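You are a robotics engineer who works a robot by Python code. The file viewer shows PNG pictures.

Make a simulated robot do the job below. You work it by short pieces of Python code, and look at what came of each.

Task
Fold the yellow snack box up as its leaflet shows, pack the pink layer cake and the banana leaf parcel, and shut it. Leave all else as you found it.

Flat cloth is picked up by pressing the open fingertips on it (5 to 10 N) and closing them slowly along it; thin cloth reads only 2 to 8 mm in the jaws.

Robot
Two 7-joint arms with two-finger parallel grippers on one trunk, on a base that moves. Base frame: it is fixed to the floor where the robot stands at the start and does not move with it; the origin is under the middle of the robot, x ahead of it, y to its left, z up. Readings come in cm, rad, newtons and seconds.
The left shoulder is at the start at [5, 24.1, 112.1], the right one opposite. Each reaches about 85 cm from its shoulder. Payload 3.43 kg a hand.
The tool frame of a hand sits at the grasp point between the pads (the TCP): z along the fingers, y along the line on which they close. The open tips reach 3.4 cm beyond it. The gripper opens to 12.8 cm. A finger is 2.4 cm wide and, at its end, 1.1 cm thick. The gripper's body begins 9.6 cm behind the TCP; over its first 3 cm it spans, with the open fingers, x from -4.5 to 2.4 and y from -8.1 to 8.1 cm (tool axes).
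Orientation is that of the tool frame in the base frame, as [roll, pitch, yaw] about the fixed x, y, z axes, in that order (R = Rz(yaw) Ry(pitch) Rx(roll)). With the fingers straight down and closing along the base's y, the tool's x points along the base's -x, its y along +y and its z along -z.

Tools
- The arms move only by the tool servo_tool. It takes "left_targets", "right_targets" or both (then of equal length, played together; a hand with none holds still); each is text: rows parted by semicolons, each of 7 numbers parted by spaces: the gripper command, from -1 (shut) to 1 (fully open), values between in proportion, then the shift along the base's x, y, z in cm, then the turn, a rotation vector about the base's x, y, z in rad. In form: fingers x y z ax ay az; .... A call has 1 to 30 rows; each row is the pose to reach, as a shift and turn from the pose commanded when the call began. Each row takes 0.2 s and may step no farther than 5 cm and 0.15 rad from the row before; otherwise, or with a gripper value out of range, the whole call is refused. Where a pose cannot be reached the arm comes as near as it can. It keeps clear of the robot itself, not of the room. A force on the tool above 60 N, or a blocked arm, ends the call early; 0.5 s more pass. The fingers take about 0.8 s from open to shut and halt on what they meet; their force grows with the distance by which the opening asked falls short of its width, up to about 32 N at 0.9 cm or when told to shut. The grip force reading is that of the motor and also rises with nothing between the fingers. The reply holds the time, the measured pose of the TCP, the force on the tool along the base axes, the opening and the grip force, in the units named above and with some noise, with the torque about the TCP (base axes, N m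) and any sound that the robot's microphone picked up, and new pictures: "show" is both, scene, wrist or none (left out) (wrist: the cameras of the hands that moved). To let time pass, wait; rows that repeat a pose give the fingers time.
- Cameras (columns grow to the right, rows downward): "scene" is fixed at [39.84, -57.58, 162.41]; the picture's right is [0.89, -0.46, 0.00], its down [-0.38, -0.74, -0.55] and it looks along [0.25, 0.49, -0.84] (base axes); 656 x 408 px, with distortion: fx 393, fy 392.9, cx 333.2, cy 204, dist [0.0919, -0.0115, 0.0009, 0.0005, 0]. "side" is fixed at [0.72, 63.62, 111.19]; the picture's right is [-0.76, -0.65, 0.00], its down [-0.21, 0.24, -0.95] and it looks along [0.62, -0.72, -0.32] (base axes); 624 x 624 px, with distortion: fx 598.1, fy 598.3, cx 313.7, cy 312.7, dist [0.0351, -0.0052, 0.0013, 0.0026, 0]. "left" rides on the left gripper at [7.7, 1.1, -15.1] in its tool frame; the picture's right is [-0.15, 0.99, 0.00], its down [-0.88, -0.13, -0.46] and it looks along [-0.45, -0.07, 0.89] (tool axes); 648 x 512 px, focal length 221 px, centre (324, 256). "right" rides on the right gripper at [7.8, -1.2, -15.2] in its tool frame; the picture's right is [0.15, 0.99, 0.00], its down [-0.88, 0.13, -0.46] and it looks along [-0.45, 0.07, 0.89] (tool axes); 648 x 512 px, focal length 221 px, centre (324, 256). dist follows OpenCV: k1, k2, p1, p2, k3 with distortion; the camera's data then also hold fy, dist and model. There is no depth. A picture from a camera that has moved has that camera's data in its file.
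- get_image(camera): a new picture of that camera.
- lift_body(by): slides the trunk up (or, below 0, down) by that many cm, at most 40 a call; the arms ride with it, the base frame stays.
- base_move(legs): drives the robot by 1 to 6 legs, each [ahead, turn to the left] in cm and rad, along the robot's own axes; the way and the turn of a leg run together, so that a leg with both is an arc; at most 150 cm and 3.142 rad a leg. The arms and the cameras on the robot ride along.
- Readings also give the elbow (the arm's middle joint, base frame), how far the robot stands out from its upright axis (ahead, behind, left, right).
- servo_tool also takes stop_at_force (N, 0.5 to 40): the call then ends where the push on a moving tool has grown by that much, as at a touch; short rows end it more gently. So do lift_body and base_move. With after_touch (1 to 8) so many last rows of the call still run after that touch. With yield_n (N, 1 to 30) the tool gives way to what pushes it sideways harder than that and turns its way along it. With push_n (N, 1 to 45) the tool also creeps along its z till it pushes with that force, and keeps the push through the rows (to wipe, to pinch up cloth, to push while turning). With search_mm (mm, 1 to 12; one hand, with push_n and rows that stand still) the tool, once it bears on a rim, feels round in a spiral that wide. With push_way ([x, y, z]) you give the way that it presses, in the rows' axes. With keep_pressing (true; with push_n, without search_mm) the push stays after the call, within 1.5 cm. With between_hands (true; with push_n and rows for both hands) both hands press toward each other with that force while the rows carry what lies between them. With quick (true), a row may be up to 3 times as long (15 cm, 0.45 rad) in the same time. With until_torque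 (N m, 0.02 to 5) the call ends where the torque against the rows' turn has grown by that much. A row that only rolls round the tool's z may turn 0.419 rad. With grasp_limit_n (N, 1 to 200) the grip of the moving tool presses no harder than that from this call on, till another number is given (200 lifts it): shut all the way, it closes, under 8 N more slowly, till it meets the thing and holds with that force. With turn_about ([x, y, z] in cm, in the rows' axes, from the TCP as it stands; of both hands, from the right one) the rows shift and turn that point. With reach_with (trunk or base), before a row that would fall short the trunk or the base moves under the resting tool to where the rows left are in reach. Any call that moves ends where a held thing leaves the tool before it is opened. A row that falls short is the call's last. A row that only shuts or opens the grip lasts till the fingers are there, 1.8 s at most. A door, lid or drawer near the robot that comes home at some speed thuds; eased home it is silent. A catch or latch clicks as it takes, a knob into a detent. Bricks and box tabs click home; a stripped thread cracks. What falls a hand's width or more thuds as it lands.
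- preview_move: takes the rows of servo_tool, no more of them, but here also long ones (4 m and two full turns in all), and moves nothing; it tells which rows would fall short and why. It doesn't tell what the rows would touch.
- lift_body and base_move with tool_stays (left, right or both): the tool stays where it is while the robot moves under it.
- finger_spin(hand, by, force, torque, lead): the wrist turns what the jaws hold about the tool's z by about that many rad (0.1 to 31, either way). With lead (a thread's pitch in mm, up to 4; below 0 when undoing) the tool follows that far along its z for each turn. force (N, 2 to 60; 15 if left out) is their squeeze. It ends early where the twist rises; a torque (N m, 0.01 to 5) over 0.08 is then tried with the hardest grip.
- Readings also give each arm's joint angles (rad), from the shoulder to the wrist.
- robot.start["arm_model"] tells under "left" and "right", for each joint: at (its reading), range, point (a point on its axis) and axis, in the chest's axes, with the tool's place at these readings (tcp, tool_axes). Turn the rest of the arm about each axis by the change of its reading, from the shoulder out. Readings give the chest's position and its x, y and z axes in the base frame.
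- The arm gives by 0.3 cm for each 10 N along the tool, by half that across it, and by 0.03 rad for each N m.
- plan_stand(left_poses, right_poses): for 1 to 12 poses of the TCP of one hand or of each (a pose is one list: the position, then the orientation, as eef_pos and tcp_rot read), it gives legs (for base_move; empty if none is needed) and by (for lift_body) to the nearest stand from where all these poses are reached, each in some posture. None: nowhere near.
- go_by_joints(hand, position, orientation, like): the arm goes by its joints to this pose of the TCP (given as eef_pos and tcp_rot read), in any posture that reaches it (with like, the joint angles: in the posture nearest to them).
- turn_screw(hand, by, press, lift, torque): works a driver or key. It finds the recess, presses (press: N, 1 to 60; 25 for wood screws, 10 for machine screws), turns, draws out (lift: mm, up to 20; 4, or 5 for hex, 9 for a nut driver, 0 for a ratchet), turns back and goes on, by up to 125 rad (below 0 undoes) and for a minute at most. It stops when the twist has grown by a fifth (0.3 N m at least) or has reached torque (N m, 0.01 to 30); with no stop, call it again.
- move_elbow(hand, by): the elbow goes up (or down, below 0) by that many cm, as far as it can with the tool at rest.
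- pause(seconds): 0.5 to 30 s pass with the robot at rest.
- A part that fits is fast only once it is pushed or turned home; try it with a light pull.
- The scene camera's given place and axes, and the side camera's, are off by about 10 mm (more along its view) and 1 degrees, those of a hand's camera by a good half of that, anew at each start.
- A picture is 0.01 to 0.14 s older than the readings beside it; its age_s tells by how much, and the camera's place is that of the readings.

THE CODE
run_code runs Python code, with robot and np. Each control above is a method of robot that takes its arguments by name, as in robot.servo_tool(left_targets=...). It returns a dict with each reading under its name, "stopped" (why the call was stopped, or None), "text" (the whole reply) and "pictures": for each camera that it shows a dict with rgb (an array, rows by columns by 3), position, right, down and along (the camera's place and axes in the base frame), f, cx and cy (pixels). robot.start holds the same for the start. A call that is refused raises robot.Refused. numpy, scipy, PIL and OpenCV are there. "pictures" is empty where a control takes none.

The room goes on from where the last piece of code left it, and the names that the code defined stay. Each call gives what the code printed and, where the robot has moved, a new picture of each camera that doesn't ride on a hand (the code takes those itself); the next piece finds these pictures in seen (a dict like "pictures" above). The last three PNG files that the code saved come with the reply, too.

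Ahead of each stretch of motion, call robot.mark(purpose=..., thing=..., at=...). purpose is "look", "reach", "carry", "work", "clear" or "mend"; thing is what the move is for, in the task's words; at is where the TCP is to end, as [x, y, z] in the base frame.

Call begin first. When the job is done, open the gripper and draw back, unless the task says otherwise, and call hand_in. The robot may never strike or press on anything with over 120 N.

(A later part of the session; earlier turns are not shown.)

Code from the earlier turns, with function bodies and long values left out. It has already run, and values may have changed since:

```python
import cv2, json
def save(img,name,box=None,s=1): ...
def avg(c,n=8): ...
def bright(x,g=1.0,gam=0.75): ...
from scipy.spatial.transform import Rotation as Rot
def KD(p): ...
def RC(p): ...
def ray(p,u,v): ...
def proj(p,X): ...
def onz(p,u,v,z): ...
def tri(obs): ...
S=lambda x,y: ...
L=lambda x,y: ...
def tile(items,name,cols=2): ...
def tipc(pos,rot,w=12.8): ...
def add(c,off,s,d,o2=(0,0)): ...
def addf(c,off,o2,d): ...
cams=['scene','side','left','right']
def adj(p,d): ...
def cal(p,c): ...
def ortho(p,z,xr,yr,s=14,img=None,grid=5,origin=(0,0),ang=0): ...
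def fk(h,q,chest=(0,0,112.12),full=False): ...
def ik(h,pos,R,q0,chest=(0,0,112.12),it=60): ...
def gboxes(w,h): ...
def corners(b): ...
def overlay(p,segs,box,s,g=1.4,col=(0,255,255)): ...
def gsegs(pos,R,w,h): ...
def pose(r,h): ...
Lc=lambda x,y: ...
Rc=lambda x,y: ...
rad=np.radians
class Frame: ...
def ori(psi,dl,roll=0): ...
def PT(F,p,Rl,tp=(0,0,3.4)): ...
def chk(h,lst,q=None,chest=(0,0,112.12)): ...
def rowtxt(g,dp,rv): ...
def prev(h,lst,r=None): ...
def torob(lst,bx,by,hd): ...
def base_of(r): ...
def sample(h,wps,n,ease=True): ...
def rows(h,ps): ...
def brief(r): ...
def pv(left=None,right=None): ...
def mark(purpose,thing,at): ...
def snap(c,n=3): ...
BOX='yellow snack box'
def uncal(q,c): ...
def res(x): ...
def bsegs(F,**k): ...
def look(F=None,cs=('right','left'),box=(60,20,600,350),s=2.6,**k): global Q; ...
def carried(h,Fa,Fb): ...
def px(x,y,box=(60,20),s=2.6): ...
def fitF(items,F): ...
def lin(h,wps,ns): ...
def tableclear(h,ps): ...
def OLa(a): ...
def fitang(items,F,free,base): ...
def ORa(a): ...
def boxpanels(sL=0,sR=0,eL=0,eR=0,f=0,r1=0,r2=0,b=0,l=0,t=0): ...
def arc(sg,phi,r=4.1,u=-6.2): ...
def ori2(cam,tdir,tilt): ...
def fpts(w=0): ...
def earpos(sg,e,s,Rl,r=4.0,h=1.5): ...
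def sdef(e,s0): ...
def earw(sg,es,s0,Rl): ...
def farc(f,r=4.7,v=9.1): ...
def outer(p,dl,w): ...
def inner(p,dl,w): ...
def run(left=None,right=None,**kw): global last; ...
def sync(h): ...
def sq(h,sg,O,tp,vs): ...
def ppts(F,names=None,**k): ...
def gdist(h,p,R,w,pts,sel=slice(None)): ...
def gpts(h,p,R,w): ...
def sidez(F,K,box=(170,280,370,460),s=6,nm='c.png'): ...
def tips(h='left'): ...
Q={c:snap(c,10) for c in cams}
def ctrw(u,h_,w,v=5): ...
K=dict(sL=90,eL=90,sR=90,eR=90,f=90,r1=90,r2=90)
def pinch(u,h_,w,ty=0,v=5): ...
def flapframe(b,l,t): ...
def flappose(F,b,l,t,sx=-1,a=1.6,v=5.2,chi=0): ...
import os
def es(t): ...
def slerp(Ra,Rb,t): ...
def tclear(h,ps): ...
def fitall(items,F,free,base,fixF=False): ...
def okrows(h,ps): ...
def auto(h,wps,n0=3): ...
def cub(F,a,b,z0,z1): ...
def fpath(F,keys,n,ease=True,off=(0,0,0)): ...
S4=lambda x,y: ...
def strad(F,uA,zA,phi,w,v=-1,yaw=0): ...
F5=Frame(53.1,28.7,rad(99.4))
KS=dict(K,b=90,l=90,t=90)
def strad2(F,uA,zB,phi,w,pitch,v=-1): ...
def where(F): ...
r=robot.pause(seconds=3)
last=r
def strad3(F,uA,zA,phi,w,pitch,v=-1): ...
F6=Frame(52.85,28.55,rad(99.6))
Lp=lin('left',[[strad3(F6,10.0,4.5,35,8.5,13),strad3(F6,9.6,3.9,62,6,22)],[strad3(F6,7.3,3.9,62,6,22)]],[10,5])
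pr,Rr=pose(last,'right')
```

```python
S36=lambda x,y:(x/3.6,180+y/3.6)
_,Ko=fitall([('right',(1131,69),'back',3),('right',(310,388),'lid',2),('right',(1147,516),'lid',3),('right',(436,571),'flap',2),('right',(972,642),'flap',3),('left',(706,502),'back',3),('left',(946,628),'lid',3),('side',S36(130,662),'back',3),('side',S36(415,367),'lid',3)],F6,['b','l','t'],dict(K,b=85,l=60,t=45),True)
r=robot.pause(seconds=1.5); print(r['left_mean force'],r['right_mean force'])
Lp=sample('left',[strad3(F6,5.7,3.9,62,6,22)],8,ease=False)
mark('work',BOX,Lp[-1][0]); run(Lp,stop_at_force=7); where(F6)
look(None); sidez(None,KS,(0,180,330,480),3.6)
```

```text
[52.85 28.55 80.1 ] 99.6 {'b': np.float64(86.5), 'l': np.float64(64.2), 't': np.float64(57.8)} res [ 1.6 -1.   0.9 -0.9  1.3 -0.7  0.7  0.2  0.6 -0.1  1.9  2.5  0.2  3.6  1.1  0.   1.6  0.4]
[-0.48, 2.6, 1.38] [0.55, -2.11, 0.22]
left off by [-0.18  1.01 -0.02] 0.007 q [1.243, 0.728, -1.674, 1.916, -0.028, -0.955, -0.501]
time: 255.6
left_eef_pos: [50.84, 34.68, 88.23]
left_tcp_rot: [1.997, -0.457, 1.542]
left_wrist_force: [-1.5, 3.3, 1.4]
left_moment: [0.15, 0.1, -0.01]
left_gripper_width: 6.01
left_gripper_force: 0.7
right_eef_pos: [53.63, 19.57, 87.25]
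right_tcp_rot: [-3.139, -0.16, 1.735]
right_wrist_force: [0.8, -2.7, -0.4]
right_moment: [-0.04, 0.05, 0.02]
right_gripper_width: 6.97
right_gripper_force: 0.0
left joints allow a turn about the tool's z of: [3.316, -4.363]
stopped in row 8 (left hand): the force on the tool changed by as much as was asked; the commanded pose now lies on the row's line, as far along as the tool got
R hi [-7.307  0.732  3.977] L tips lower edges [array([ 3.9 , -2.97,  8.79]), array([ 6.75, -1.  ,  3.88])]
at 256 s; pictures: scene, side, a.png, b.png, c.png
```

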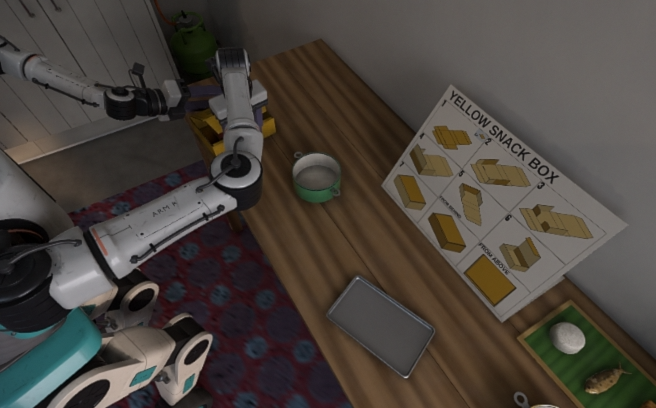

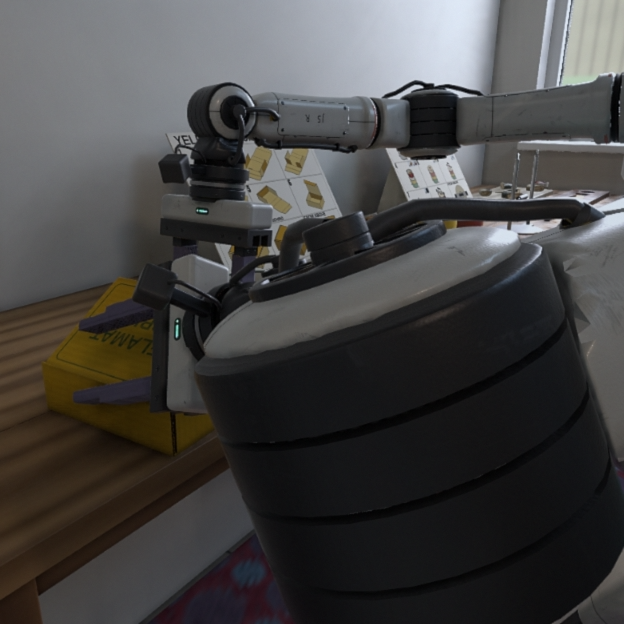

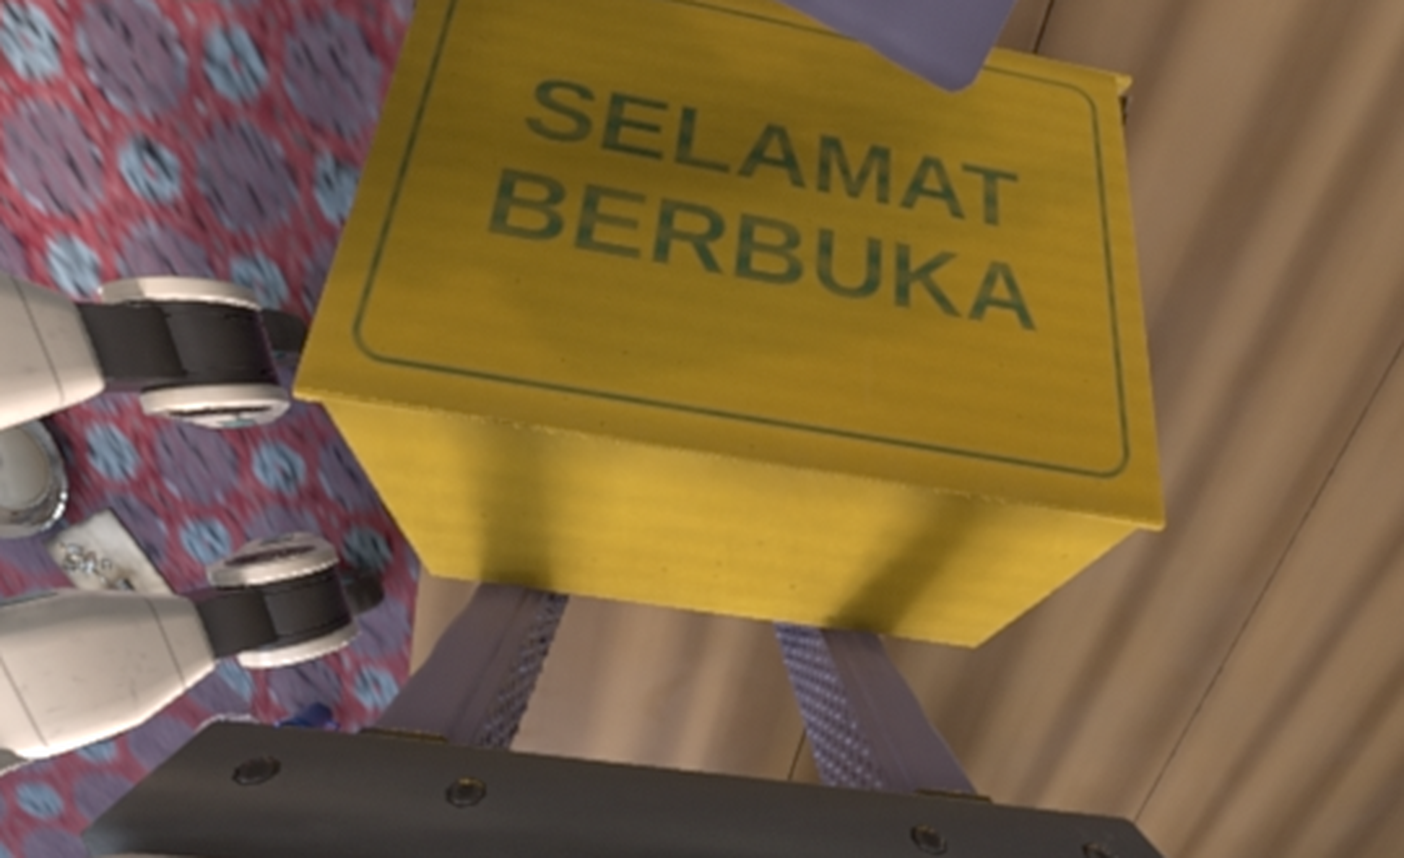

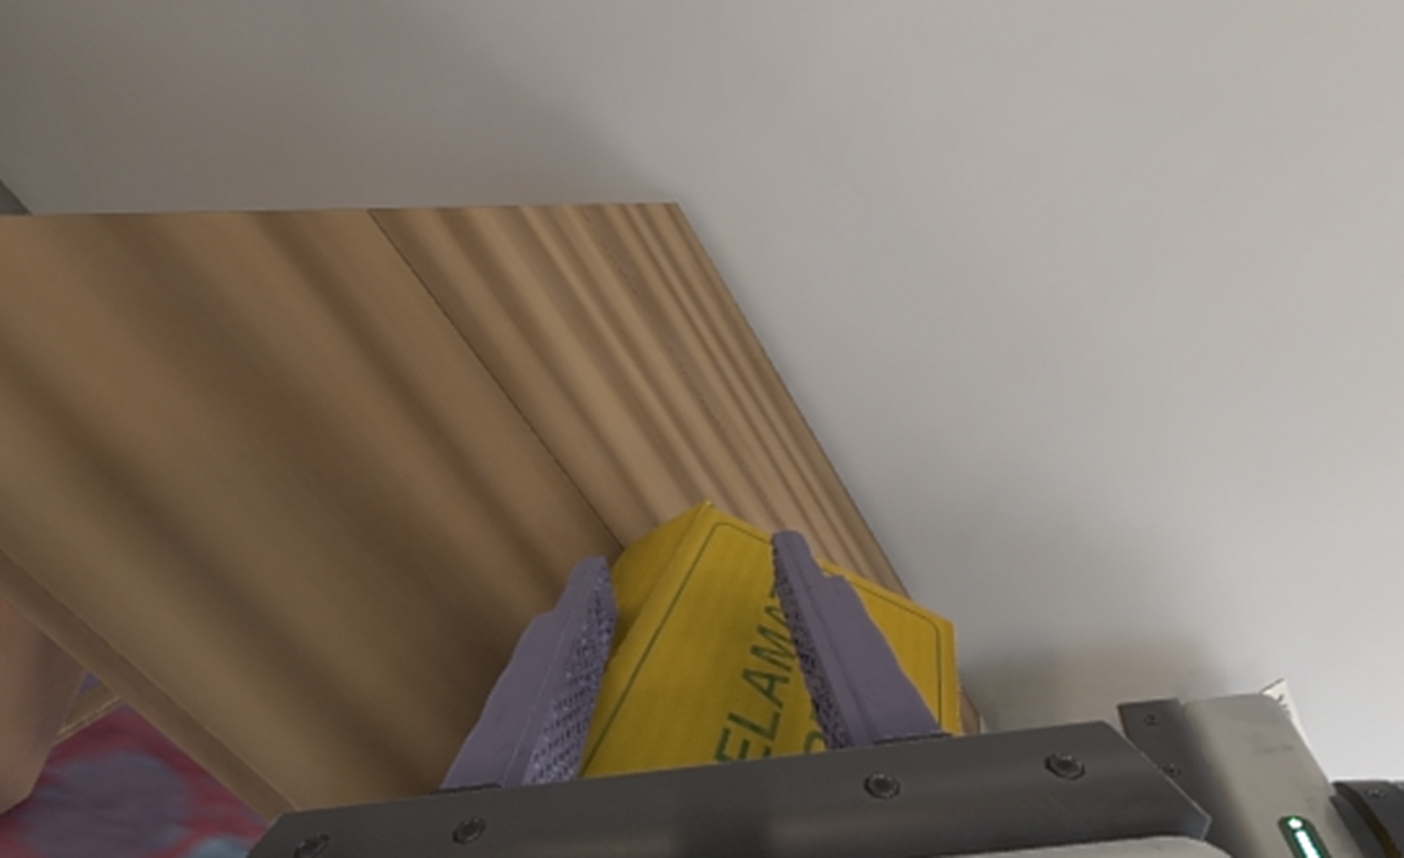

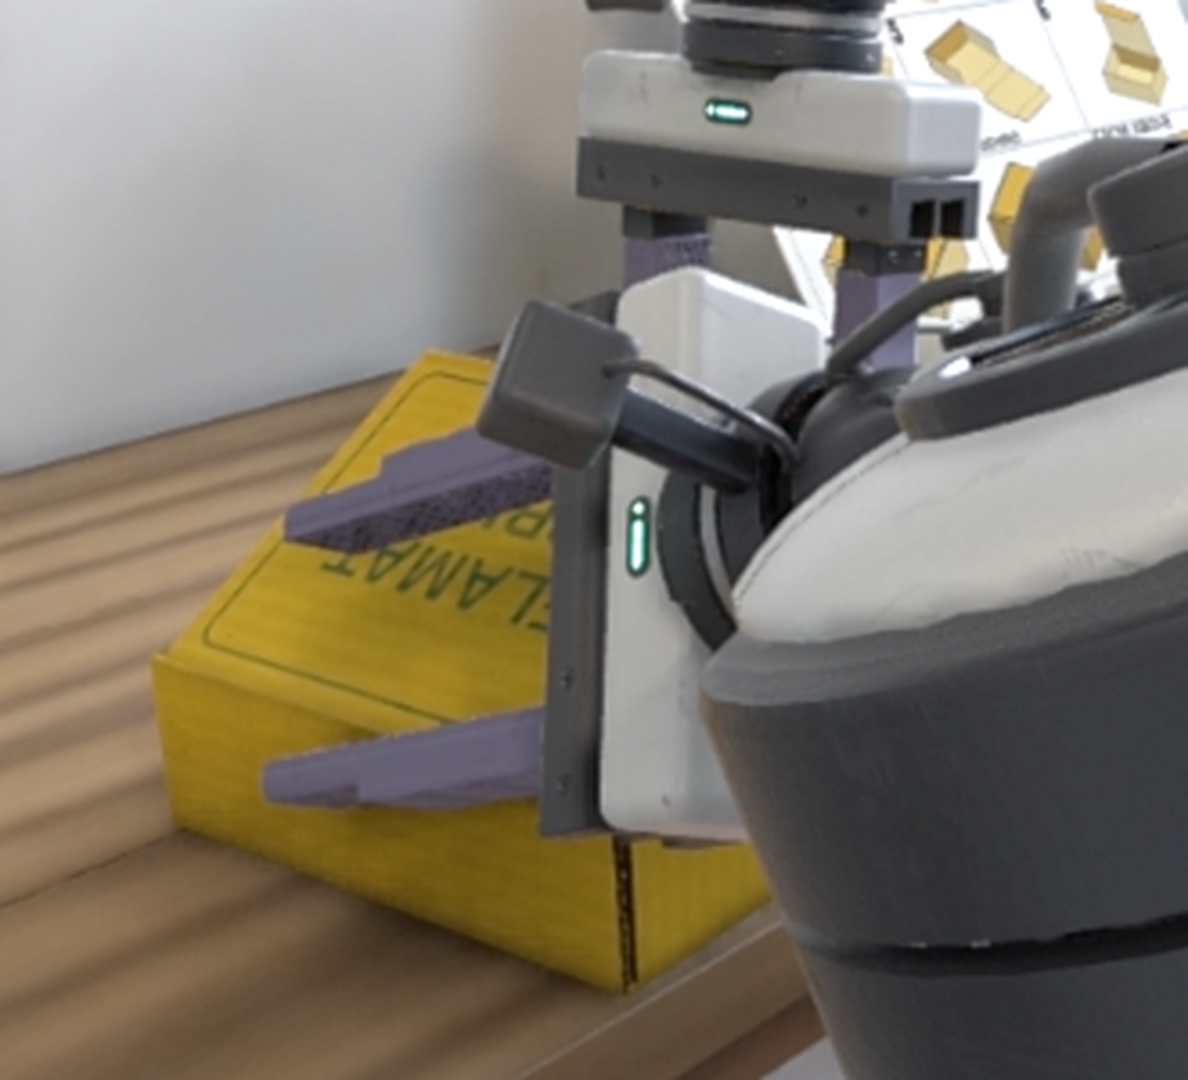

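```python
F6=Frame(52.9,28.27,rad(99.6))
Lp=sample('left',[strad3(F6,13.5,4.2,72,6,22)],7)
mark('clear',BOX,Lp[-1][0]); run(Lp); where(F6)
r=robot.pause(seconds=2); last=r; print(r['left_mean force'],r['right_mean force'])
look(None,box=(60,0,600,330)); sidez(None,KS,(0,180,330,480),3.6)
```

```text
left off by [ 0.31 -0.06  0.13] 0.012 q [1.21, 0.895, -1.597, 1.885, 0.014, -0.749, -0.394]
time: 257.4
left_eef_pos: [49.99, 41.57, 88.69]
left_tcp_rot: [1.969, -0.279, 1.617]
left_wrist_force: [0.4, 0.3, -0.1]
left_moment: [0.02, 0.02, -0.02]
left_gripper_width: 5.98
left_gripper_force: 0.0
right_eef_pos: [53.64, 19.63, 87.18]
right_tcp_rot: [3.14, -0.165, 1.733]
right_wrist_force: [0.3, 0.8, -0.4]
right_moment: [0.01, -0.01, 0.0]
right_gripper_width: 6.97
right_gripper_force: 0.0
left joints allow a turn about the tool's z of: [3.491, -5.061]
R hi [-6.95   0.697  3.915] L tips lower edges [array([11.54, -3.42,  9.64]), array([13.33, -1.31,  4.34])]
[0.11, -0.01, 0.19] [-0.02, -0.12, -0.19]
at 259 s; pictures: scene, side, a.png, b.png, c.png
```

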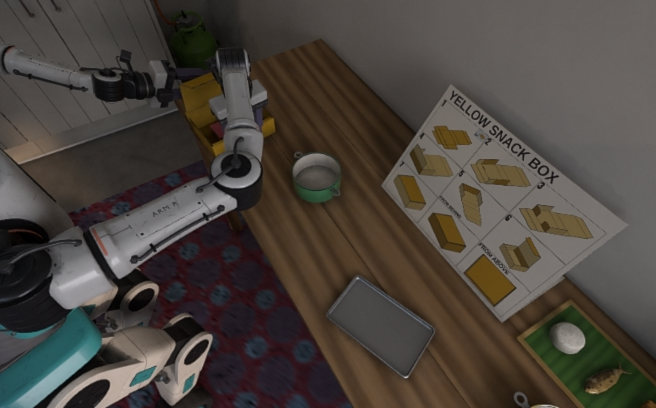

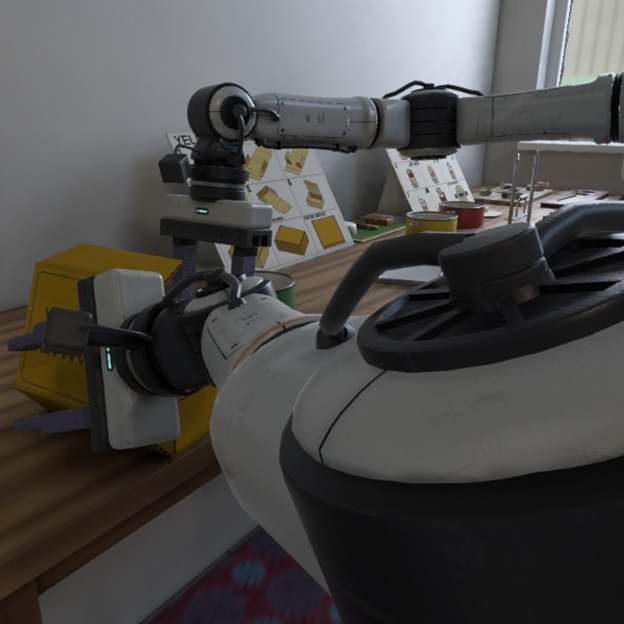

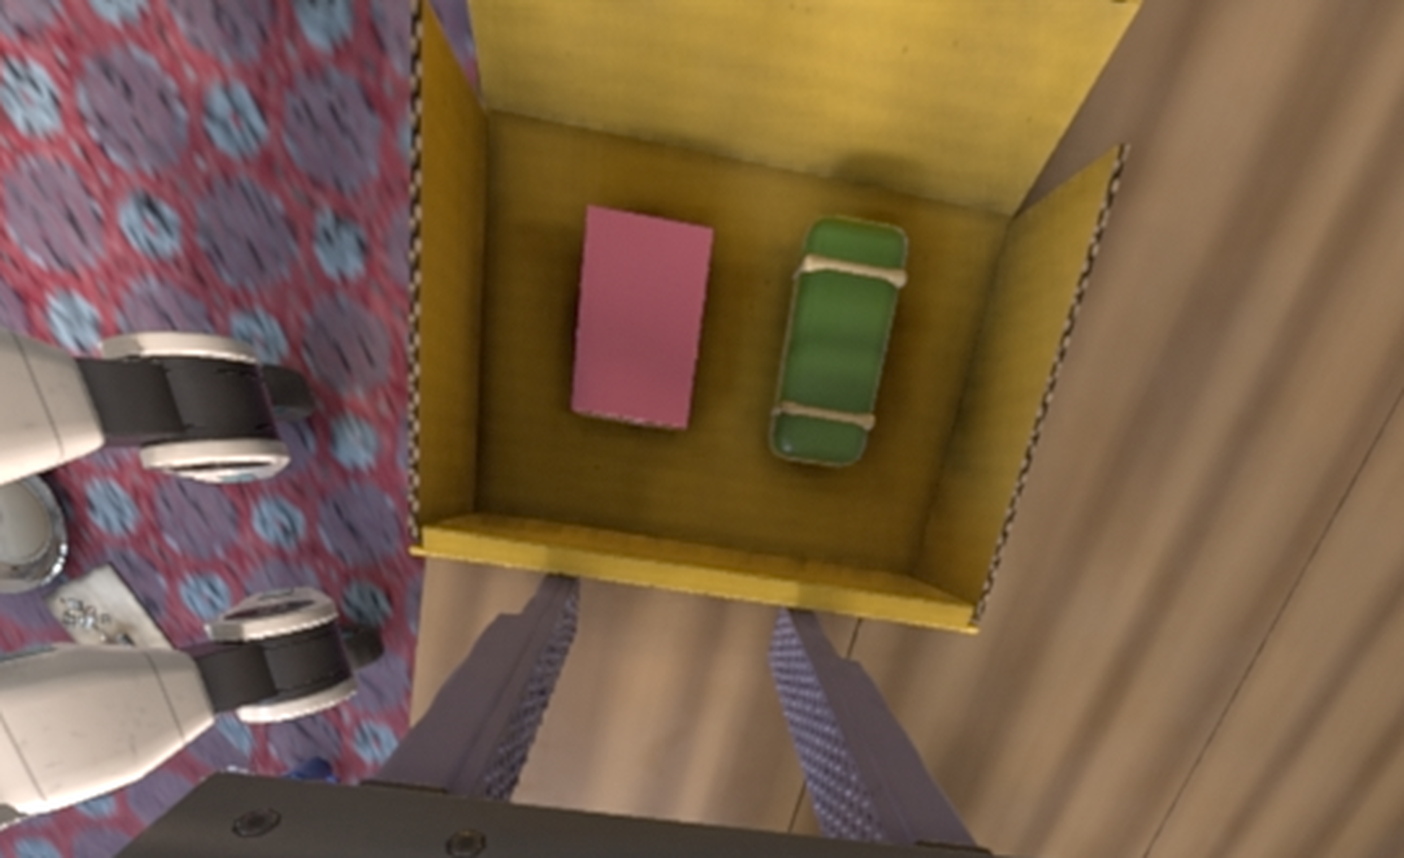

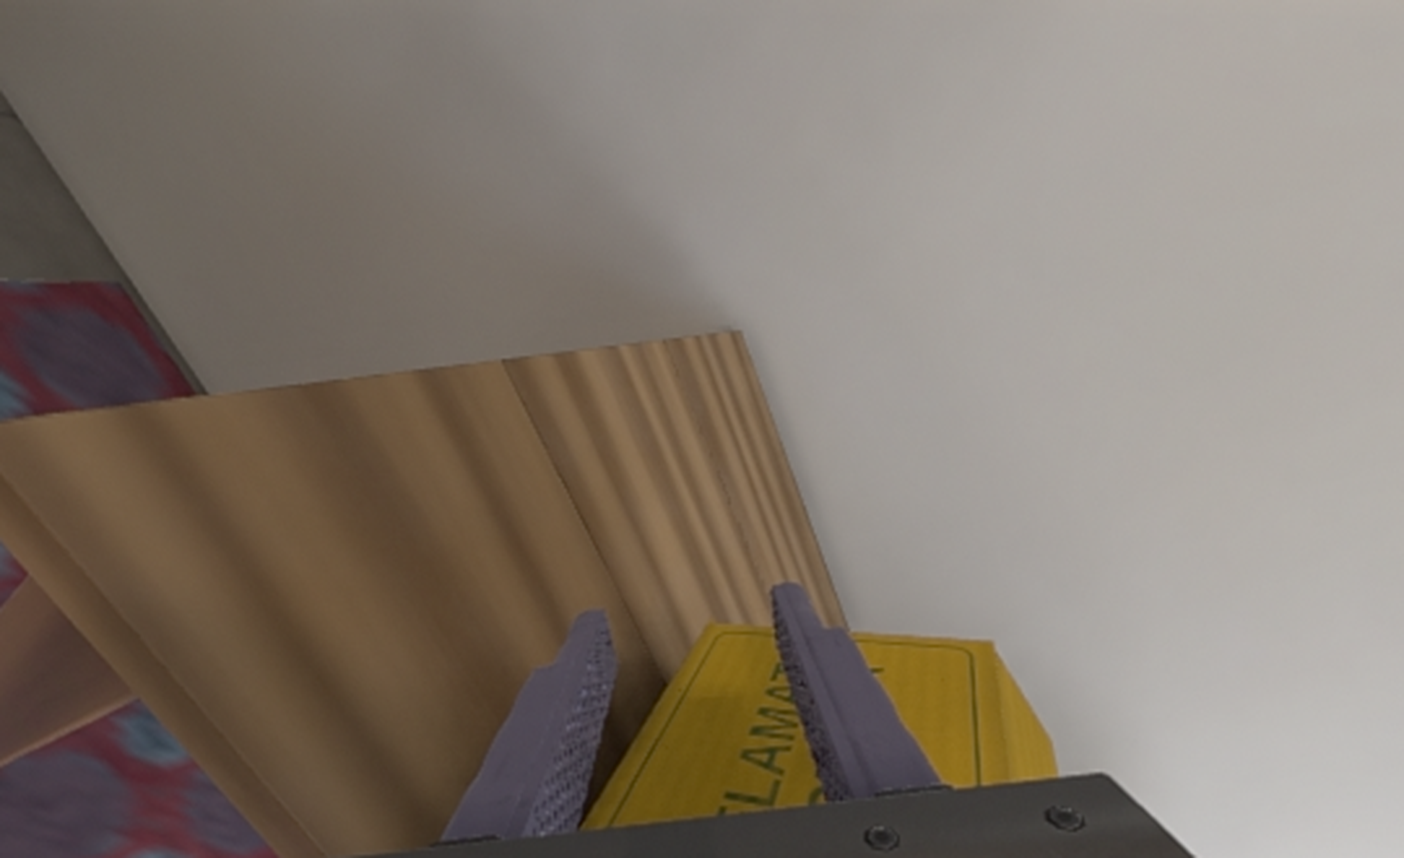

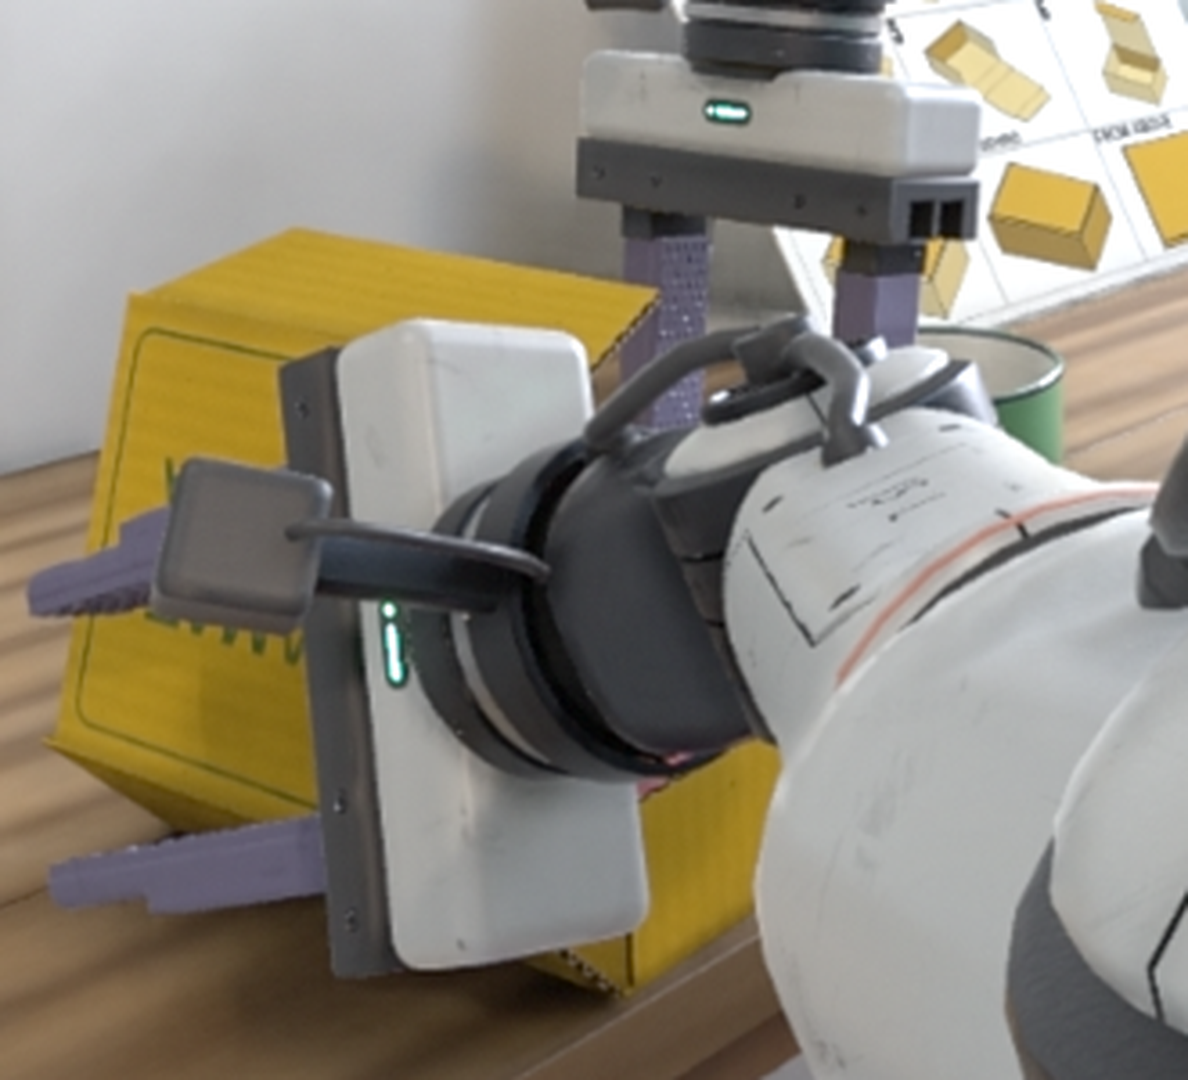

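```python
Z=lambda x,y:(x,y-52)
F7,Kr=fitall([('right',Z(412,550),'front',2),('right',Z(978,630),'front',3),('right',Z(1124,146),'sR',2),('right',Z(487,108),'floor',2),('right',Z(1012,216),'floor',1),
 ('left',Z(710,622),'back',3),('left',Z(993,642),'lid',3),('left',Z(1054,744),'flap',3),
 ('side',S36(46,741),'back',3),('side',S36(130,294),'lid',3),('side',S36(294,228),'flap',3),('side',S36(660,290),'flap',2),('side',S36(625,993),'floor',2)],F6,['b','l','t'],dict(K,b=45,l=55,t=45))
rr=snap('right',8)
save(overlay(rr,[],(205,170,455,255),5.6,1.5),'a.png')
sd=snap('side',10); sc=snap('scene',12)
save(overlay(sc,[],(375,80,635,330),5,1.5),'b.png')
```

```text
[52.839 28.421 80.1  ] 99.4 {'b': np.float64(50.6), 'l': np.float64(58.6), 't': np.float64(53.6)} res [ 1.5 -1.7 -0.5 -1.9 -0.4 -0.2 -0.8  1.3  0.7  1.   0.6  1.5 -0.6  2.4 -0.6  0.8  0.2 -0.7 -0.7  0.5 -1.2 -0.2 -1.4  0.2  0.7  0.5]
at 259 s; pictures: a.png, b.png
```

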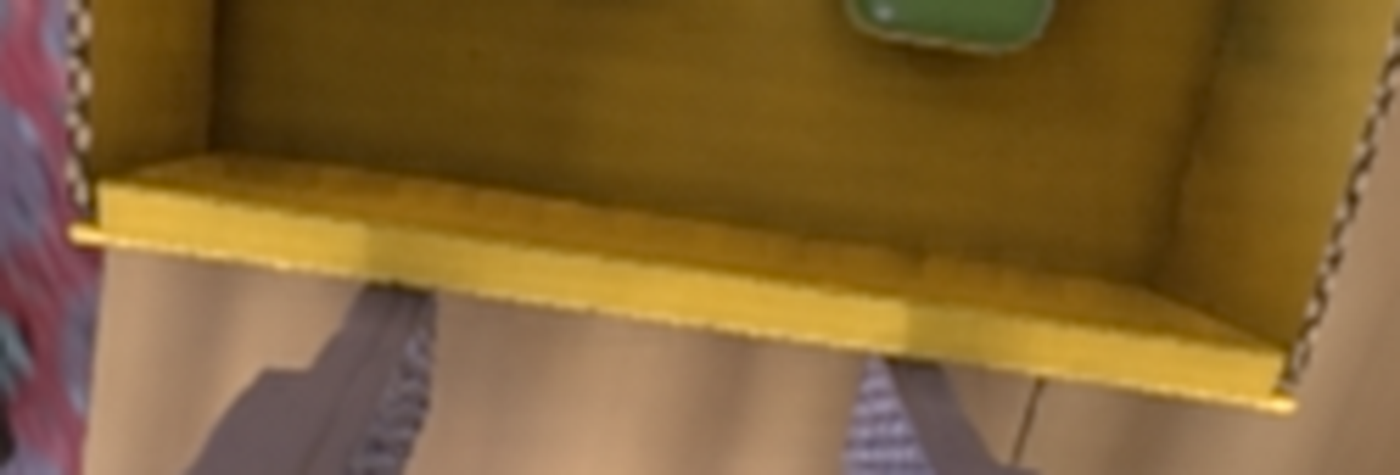

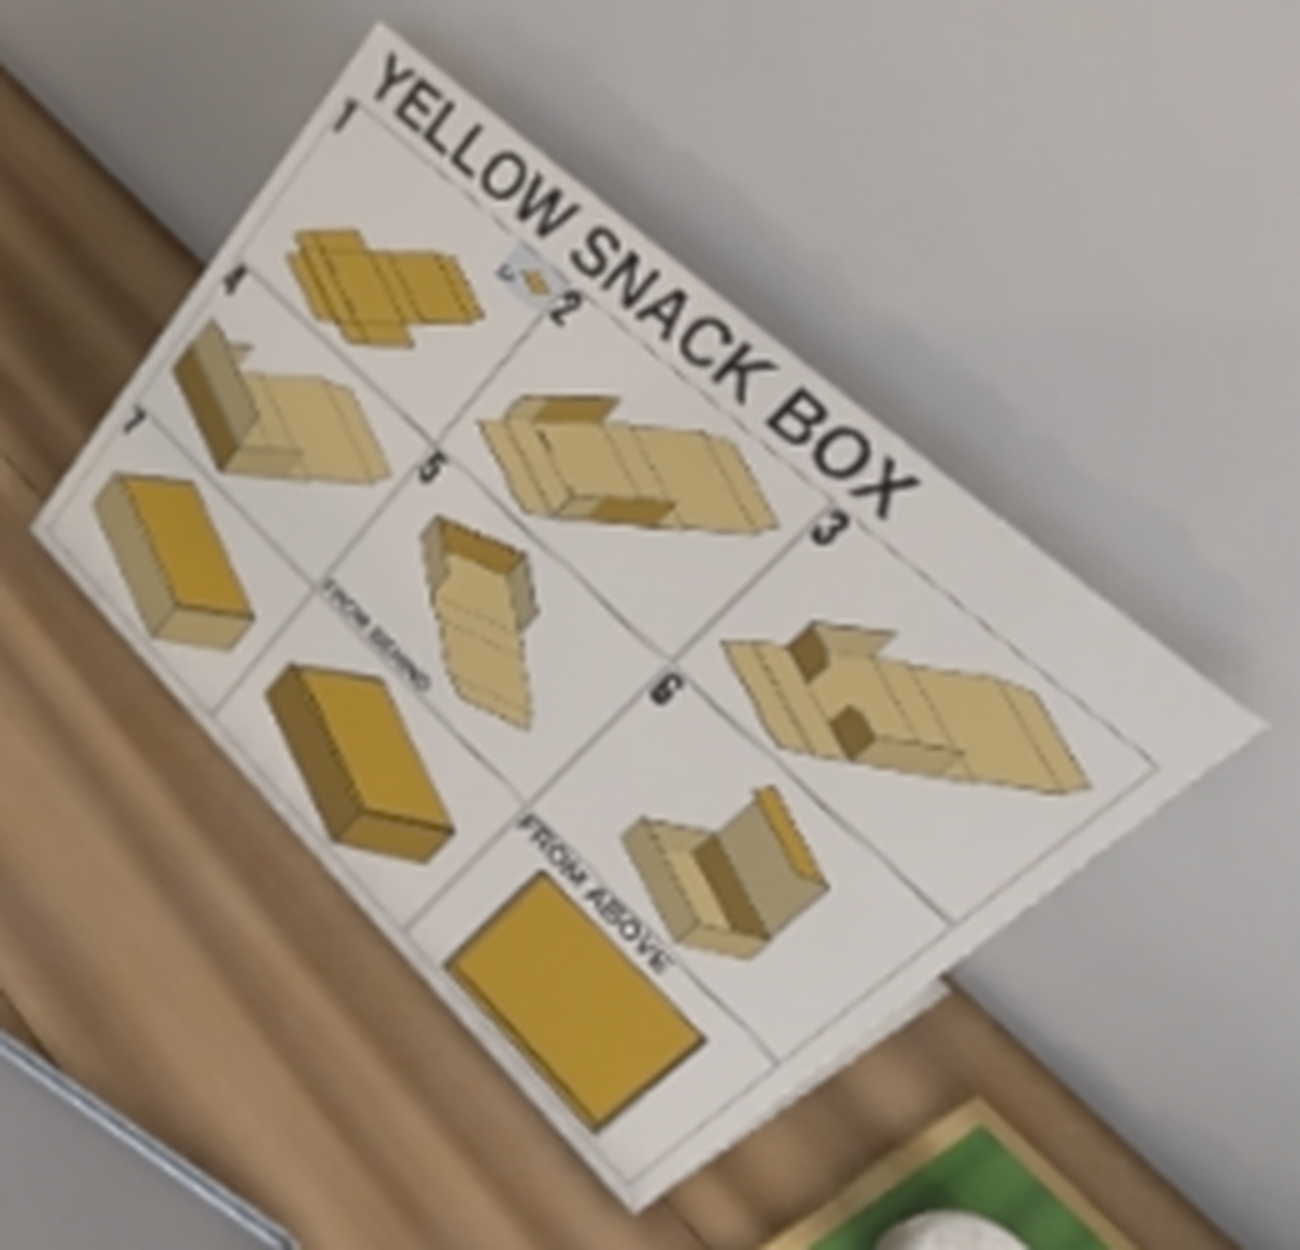

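```python
Qa=Q
r=robot.pause(seconds=8); last=r; print(r['left_mean force'],r['right_mean force'])
Q={c:snap(c) for c in cams}
sidez(F7,Kr,(0,180,330,480),3.6,'a.png')
save(overlay(Q['left'],bsegs(F7,**Kr),(250,190,500,330),5,1.2),'b.png')
print(os.listdir('pics')[:20], len(os.listdir('pics')))
```

```text
[0.01, -0.03, -0.01] [-0.13, -0.03, -0.05]
['1353_scene.png', '1230_side.png', '738_right.png', '946_side.json', '222_right.json', '932_side.png', '1183_right.png', '001_scene.png', '1144_side.json', '909_right.json', '595_side.png', '1442_scene.json', '627_left.png', '816_side.json', '090_scene.png', '1320_left.json', '687_left.png', '460_side.png', '149_right.json', '1355_scene.json'] 2734
at 267 s; pictures: scene, side, a.png, b.png
```

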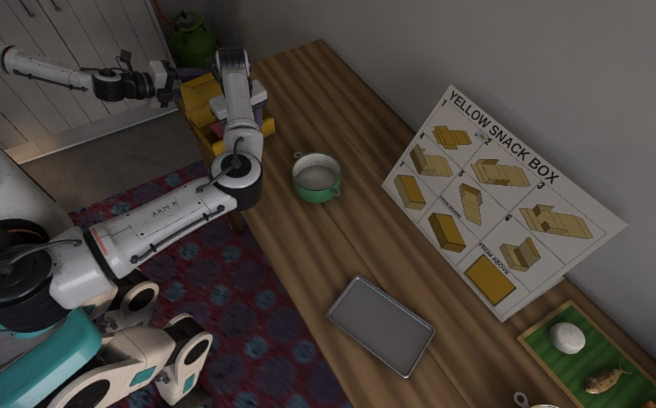

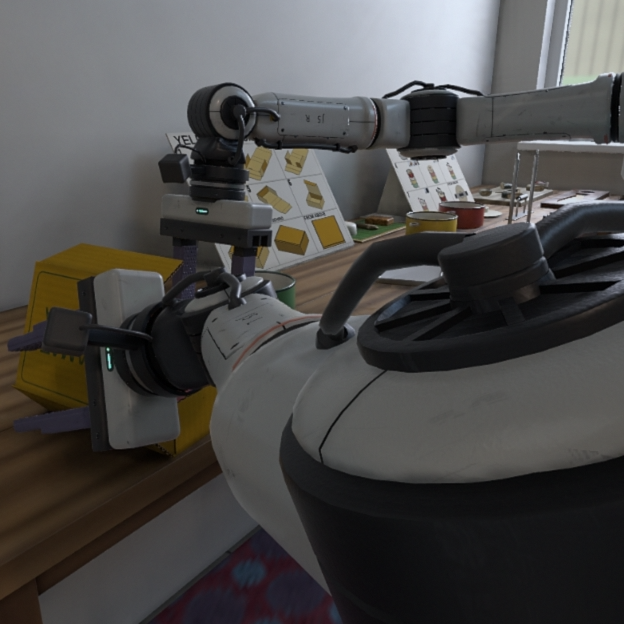

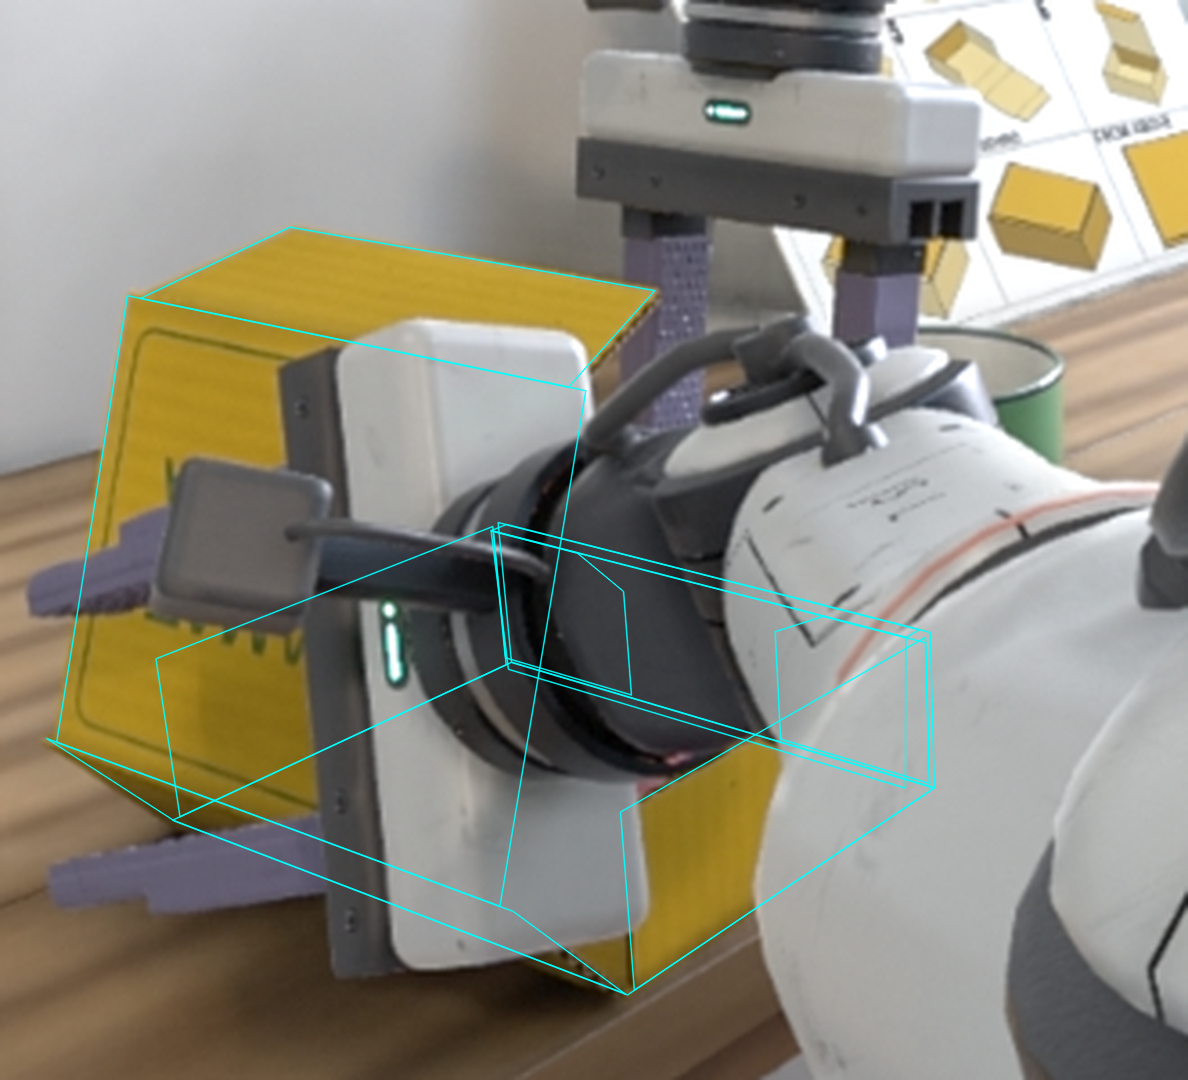

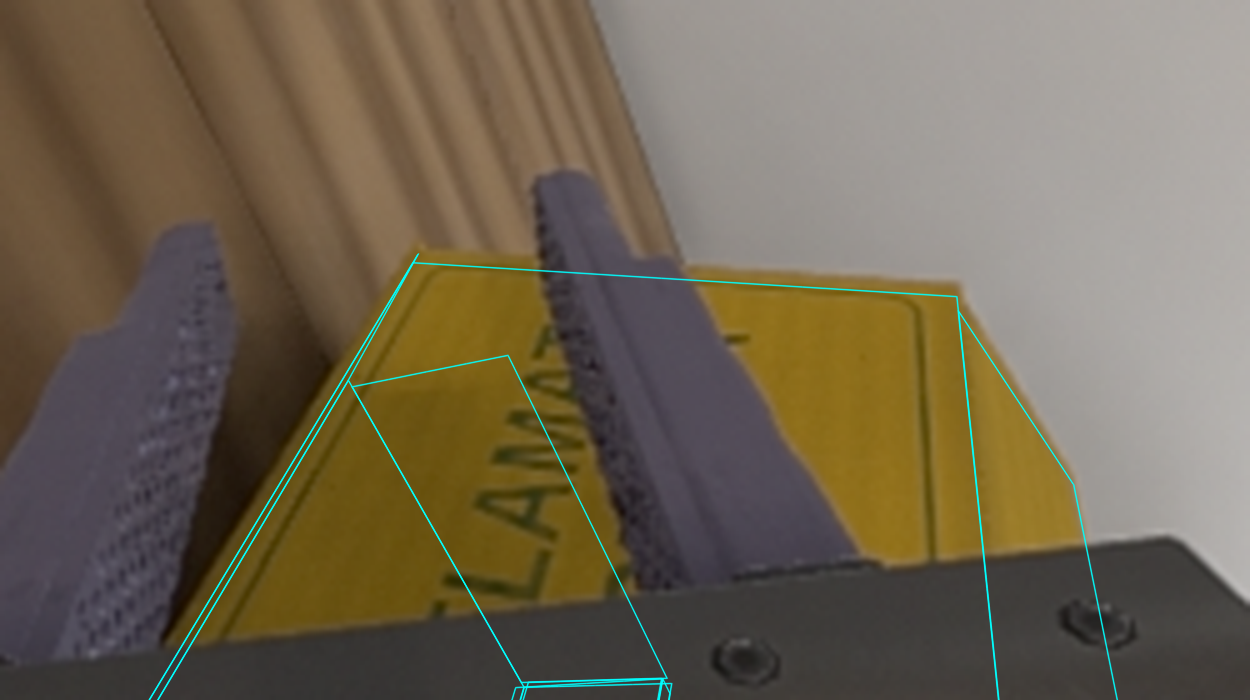

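```python
rr=snap('right',12)
from scipy.ndimage import map_coordinates
def prof(p,F,u0,u1,z0,z1,vs):
    out=[]
    for v in vs:
        P=F.w(np.stack([np.linspace(u0,u1,60),np.full(60,v),np.linspace(z0,z1,60)],1)); uv=proj(p,P)-.5
        out.append([map_coordinates(p['rgb'][...,k].astype(float),[uv[:,1],uv[:,0]],order=1).mean() for k in range(3)])
    return np.array(out)
im=np.full((900,1400,3),255,np.uint8)
b=rad(Kr['b'])
items=[('top rear',3,6.3,5.25,5.25),('top front',-5.5,-2,5.25,5.25),('floor rear',2,6,.09,.09),('back edge',6.8+.5*np.cos(b),6.8+3*np.cos(b),.09+.5*np.sin(b),.09+3*np.sin(b))]
for i,(n,*a) in enumerate(items):
    for j,sg in enumerate((1,-1)):
        vs=np.linspace(8.5,9.9,141); P=prof(rr,F7,*a,sg*vs)
        x0,y0=j*700,i*225
        for g in np.arange(8.6,9.9,.1): cv2.line(im,(int(x0+(g-8.5)*480),y0+15),(int(x0+(g-8.5)*480),y0+215),(220,220,220),1); cv2.putText(im,'%.1f'%g,(int(x0+(g-8.5)*480)-10,y0+222),0,.35,(0,0,0),1)
        for k,c in enumerate([(255,0,0),(0,160,0),(0,0,255)]): cv2.polylines(im,[np.stack([x0+(vs-8.5)*480,y0+210-P[:,k]],1).astype(np.int32)],False,c,1,cv2.LINE_AA)
        cv2.putText(im,n+(' near' if sg>0 else ' far'),(x0+5,y0+14),0,.5,(0,0,0),1)
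save(im,'a.png')
```

```text
at 267 s; pictures: a.png
```

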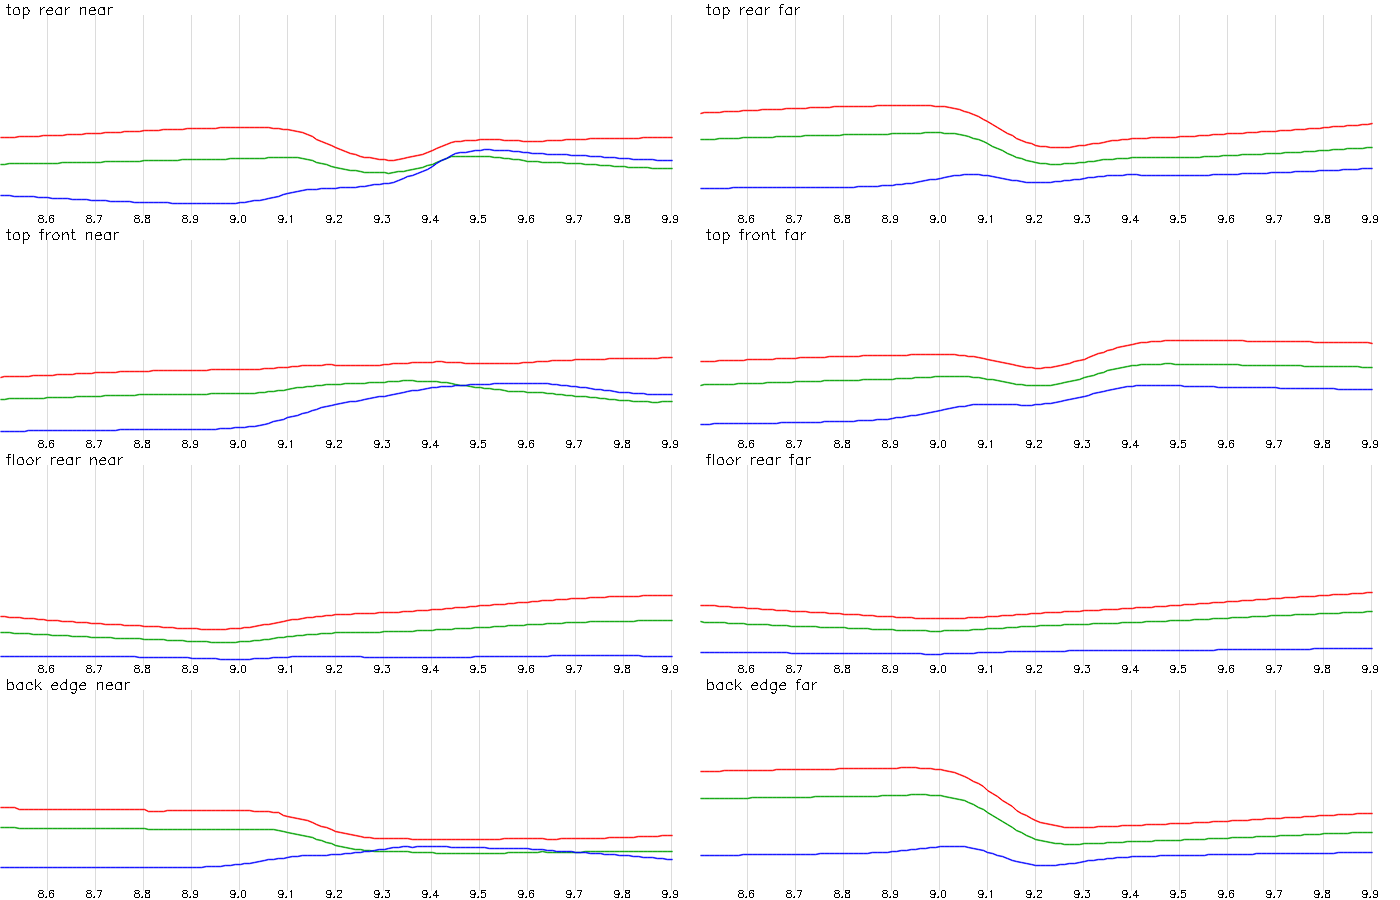

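```python
sync('right')
ON=ori(0,72)
def tipF(u,v,z,w,O=ON): return (*PT(F7,(u,v,z),O),w)
Rp=lin('right',[[tipF(-8.5,.9,6.6,9,ori(0,78)),tipF(-5,.6,7.0,12.8,ori(0,74)),tipF(-1.0,.5,4.2,12.8)],[tipF(-1,1.95,4.2,12.8)],[tipF(-1,-2.0,4.2,12.8)]],[9,4,6])
bp=ppts(F7,['back','lid','flap','rim'],**Kr)
print([float(gdist('right',*a,bp).min()) for a in Rp])
if okrows('right',Rp) and pv(right=Rp):
    mark('mend',BOX,Rp[-1][0]); run(right=Rp[:13])
    def fo(F):
        p,R=pose(last,'right'); w=last['right_gripper_width']; print([F.l(p+R@[0,s*(w/2+1.1),3]).round(2) for s in(1,-1)])
    fo(F7)
    look(F7,cs=('right',),**Kr)
```

```text
[0.5, 1.2, 1.7, 1.6, 1.4, 1.7, 2.4, 3.0, 3.3, 3.3, 3.3, 3.3, 3.3, 3.3, 3.3, 3.3, 3.3, 3.3, 3.3]
preview: every row is in reach
right off by [ 0.06  0.06 -0.01] 0.005 q [1.429, 0.147, -1.386, 1.077, -1.644, 1.361, -0.41]
time: 270.2
left_eef_pos: [49.99, 41.56, 88.71]
left_tcp_rot: [1.969, -0.281, 1.617]
left_wrist_force: [0.5, 0.0, -0.9]
left_moment: [0.04, -0.02, 0.02]
left_gripper_width: 5.98
left_gripper_force: 0.1
right_eef_pos: [51.31, 26.14, 87.52]
right_tcp_rot: [-3.136, -0.314, 1.734]
right_wrist_force: [1.4, 0.1, 0.6]
right_moment: [0.02, 0.04, -0.03]
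right_gripper_width: 12.79
right_gripper_force: 0.2
right joints allow a turn about the tool's z of: [3.491, -2.443]
[array([-1.07, -5.6 ,  4.53]), array([-1.07,  9.39,  4.61])]
at 270 s; pictures: scene, side, a.png
```

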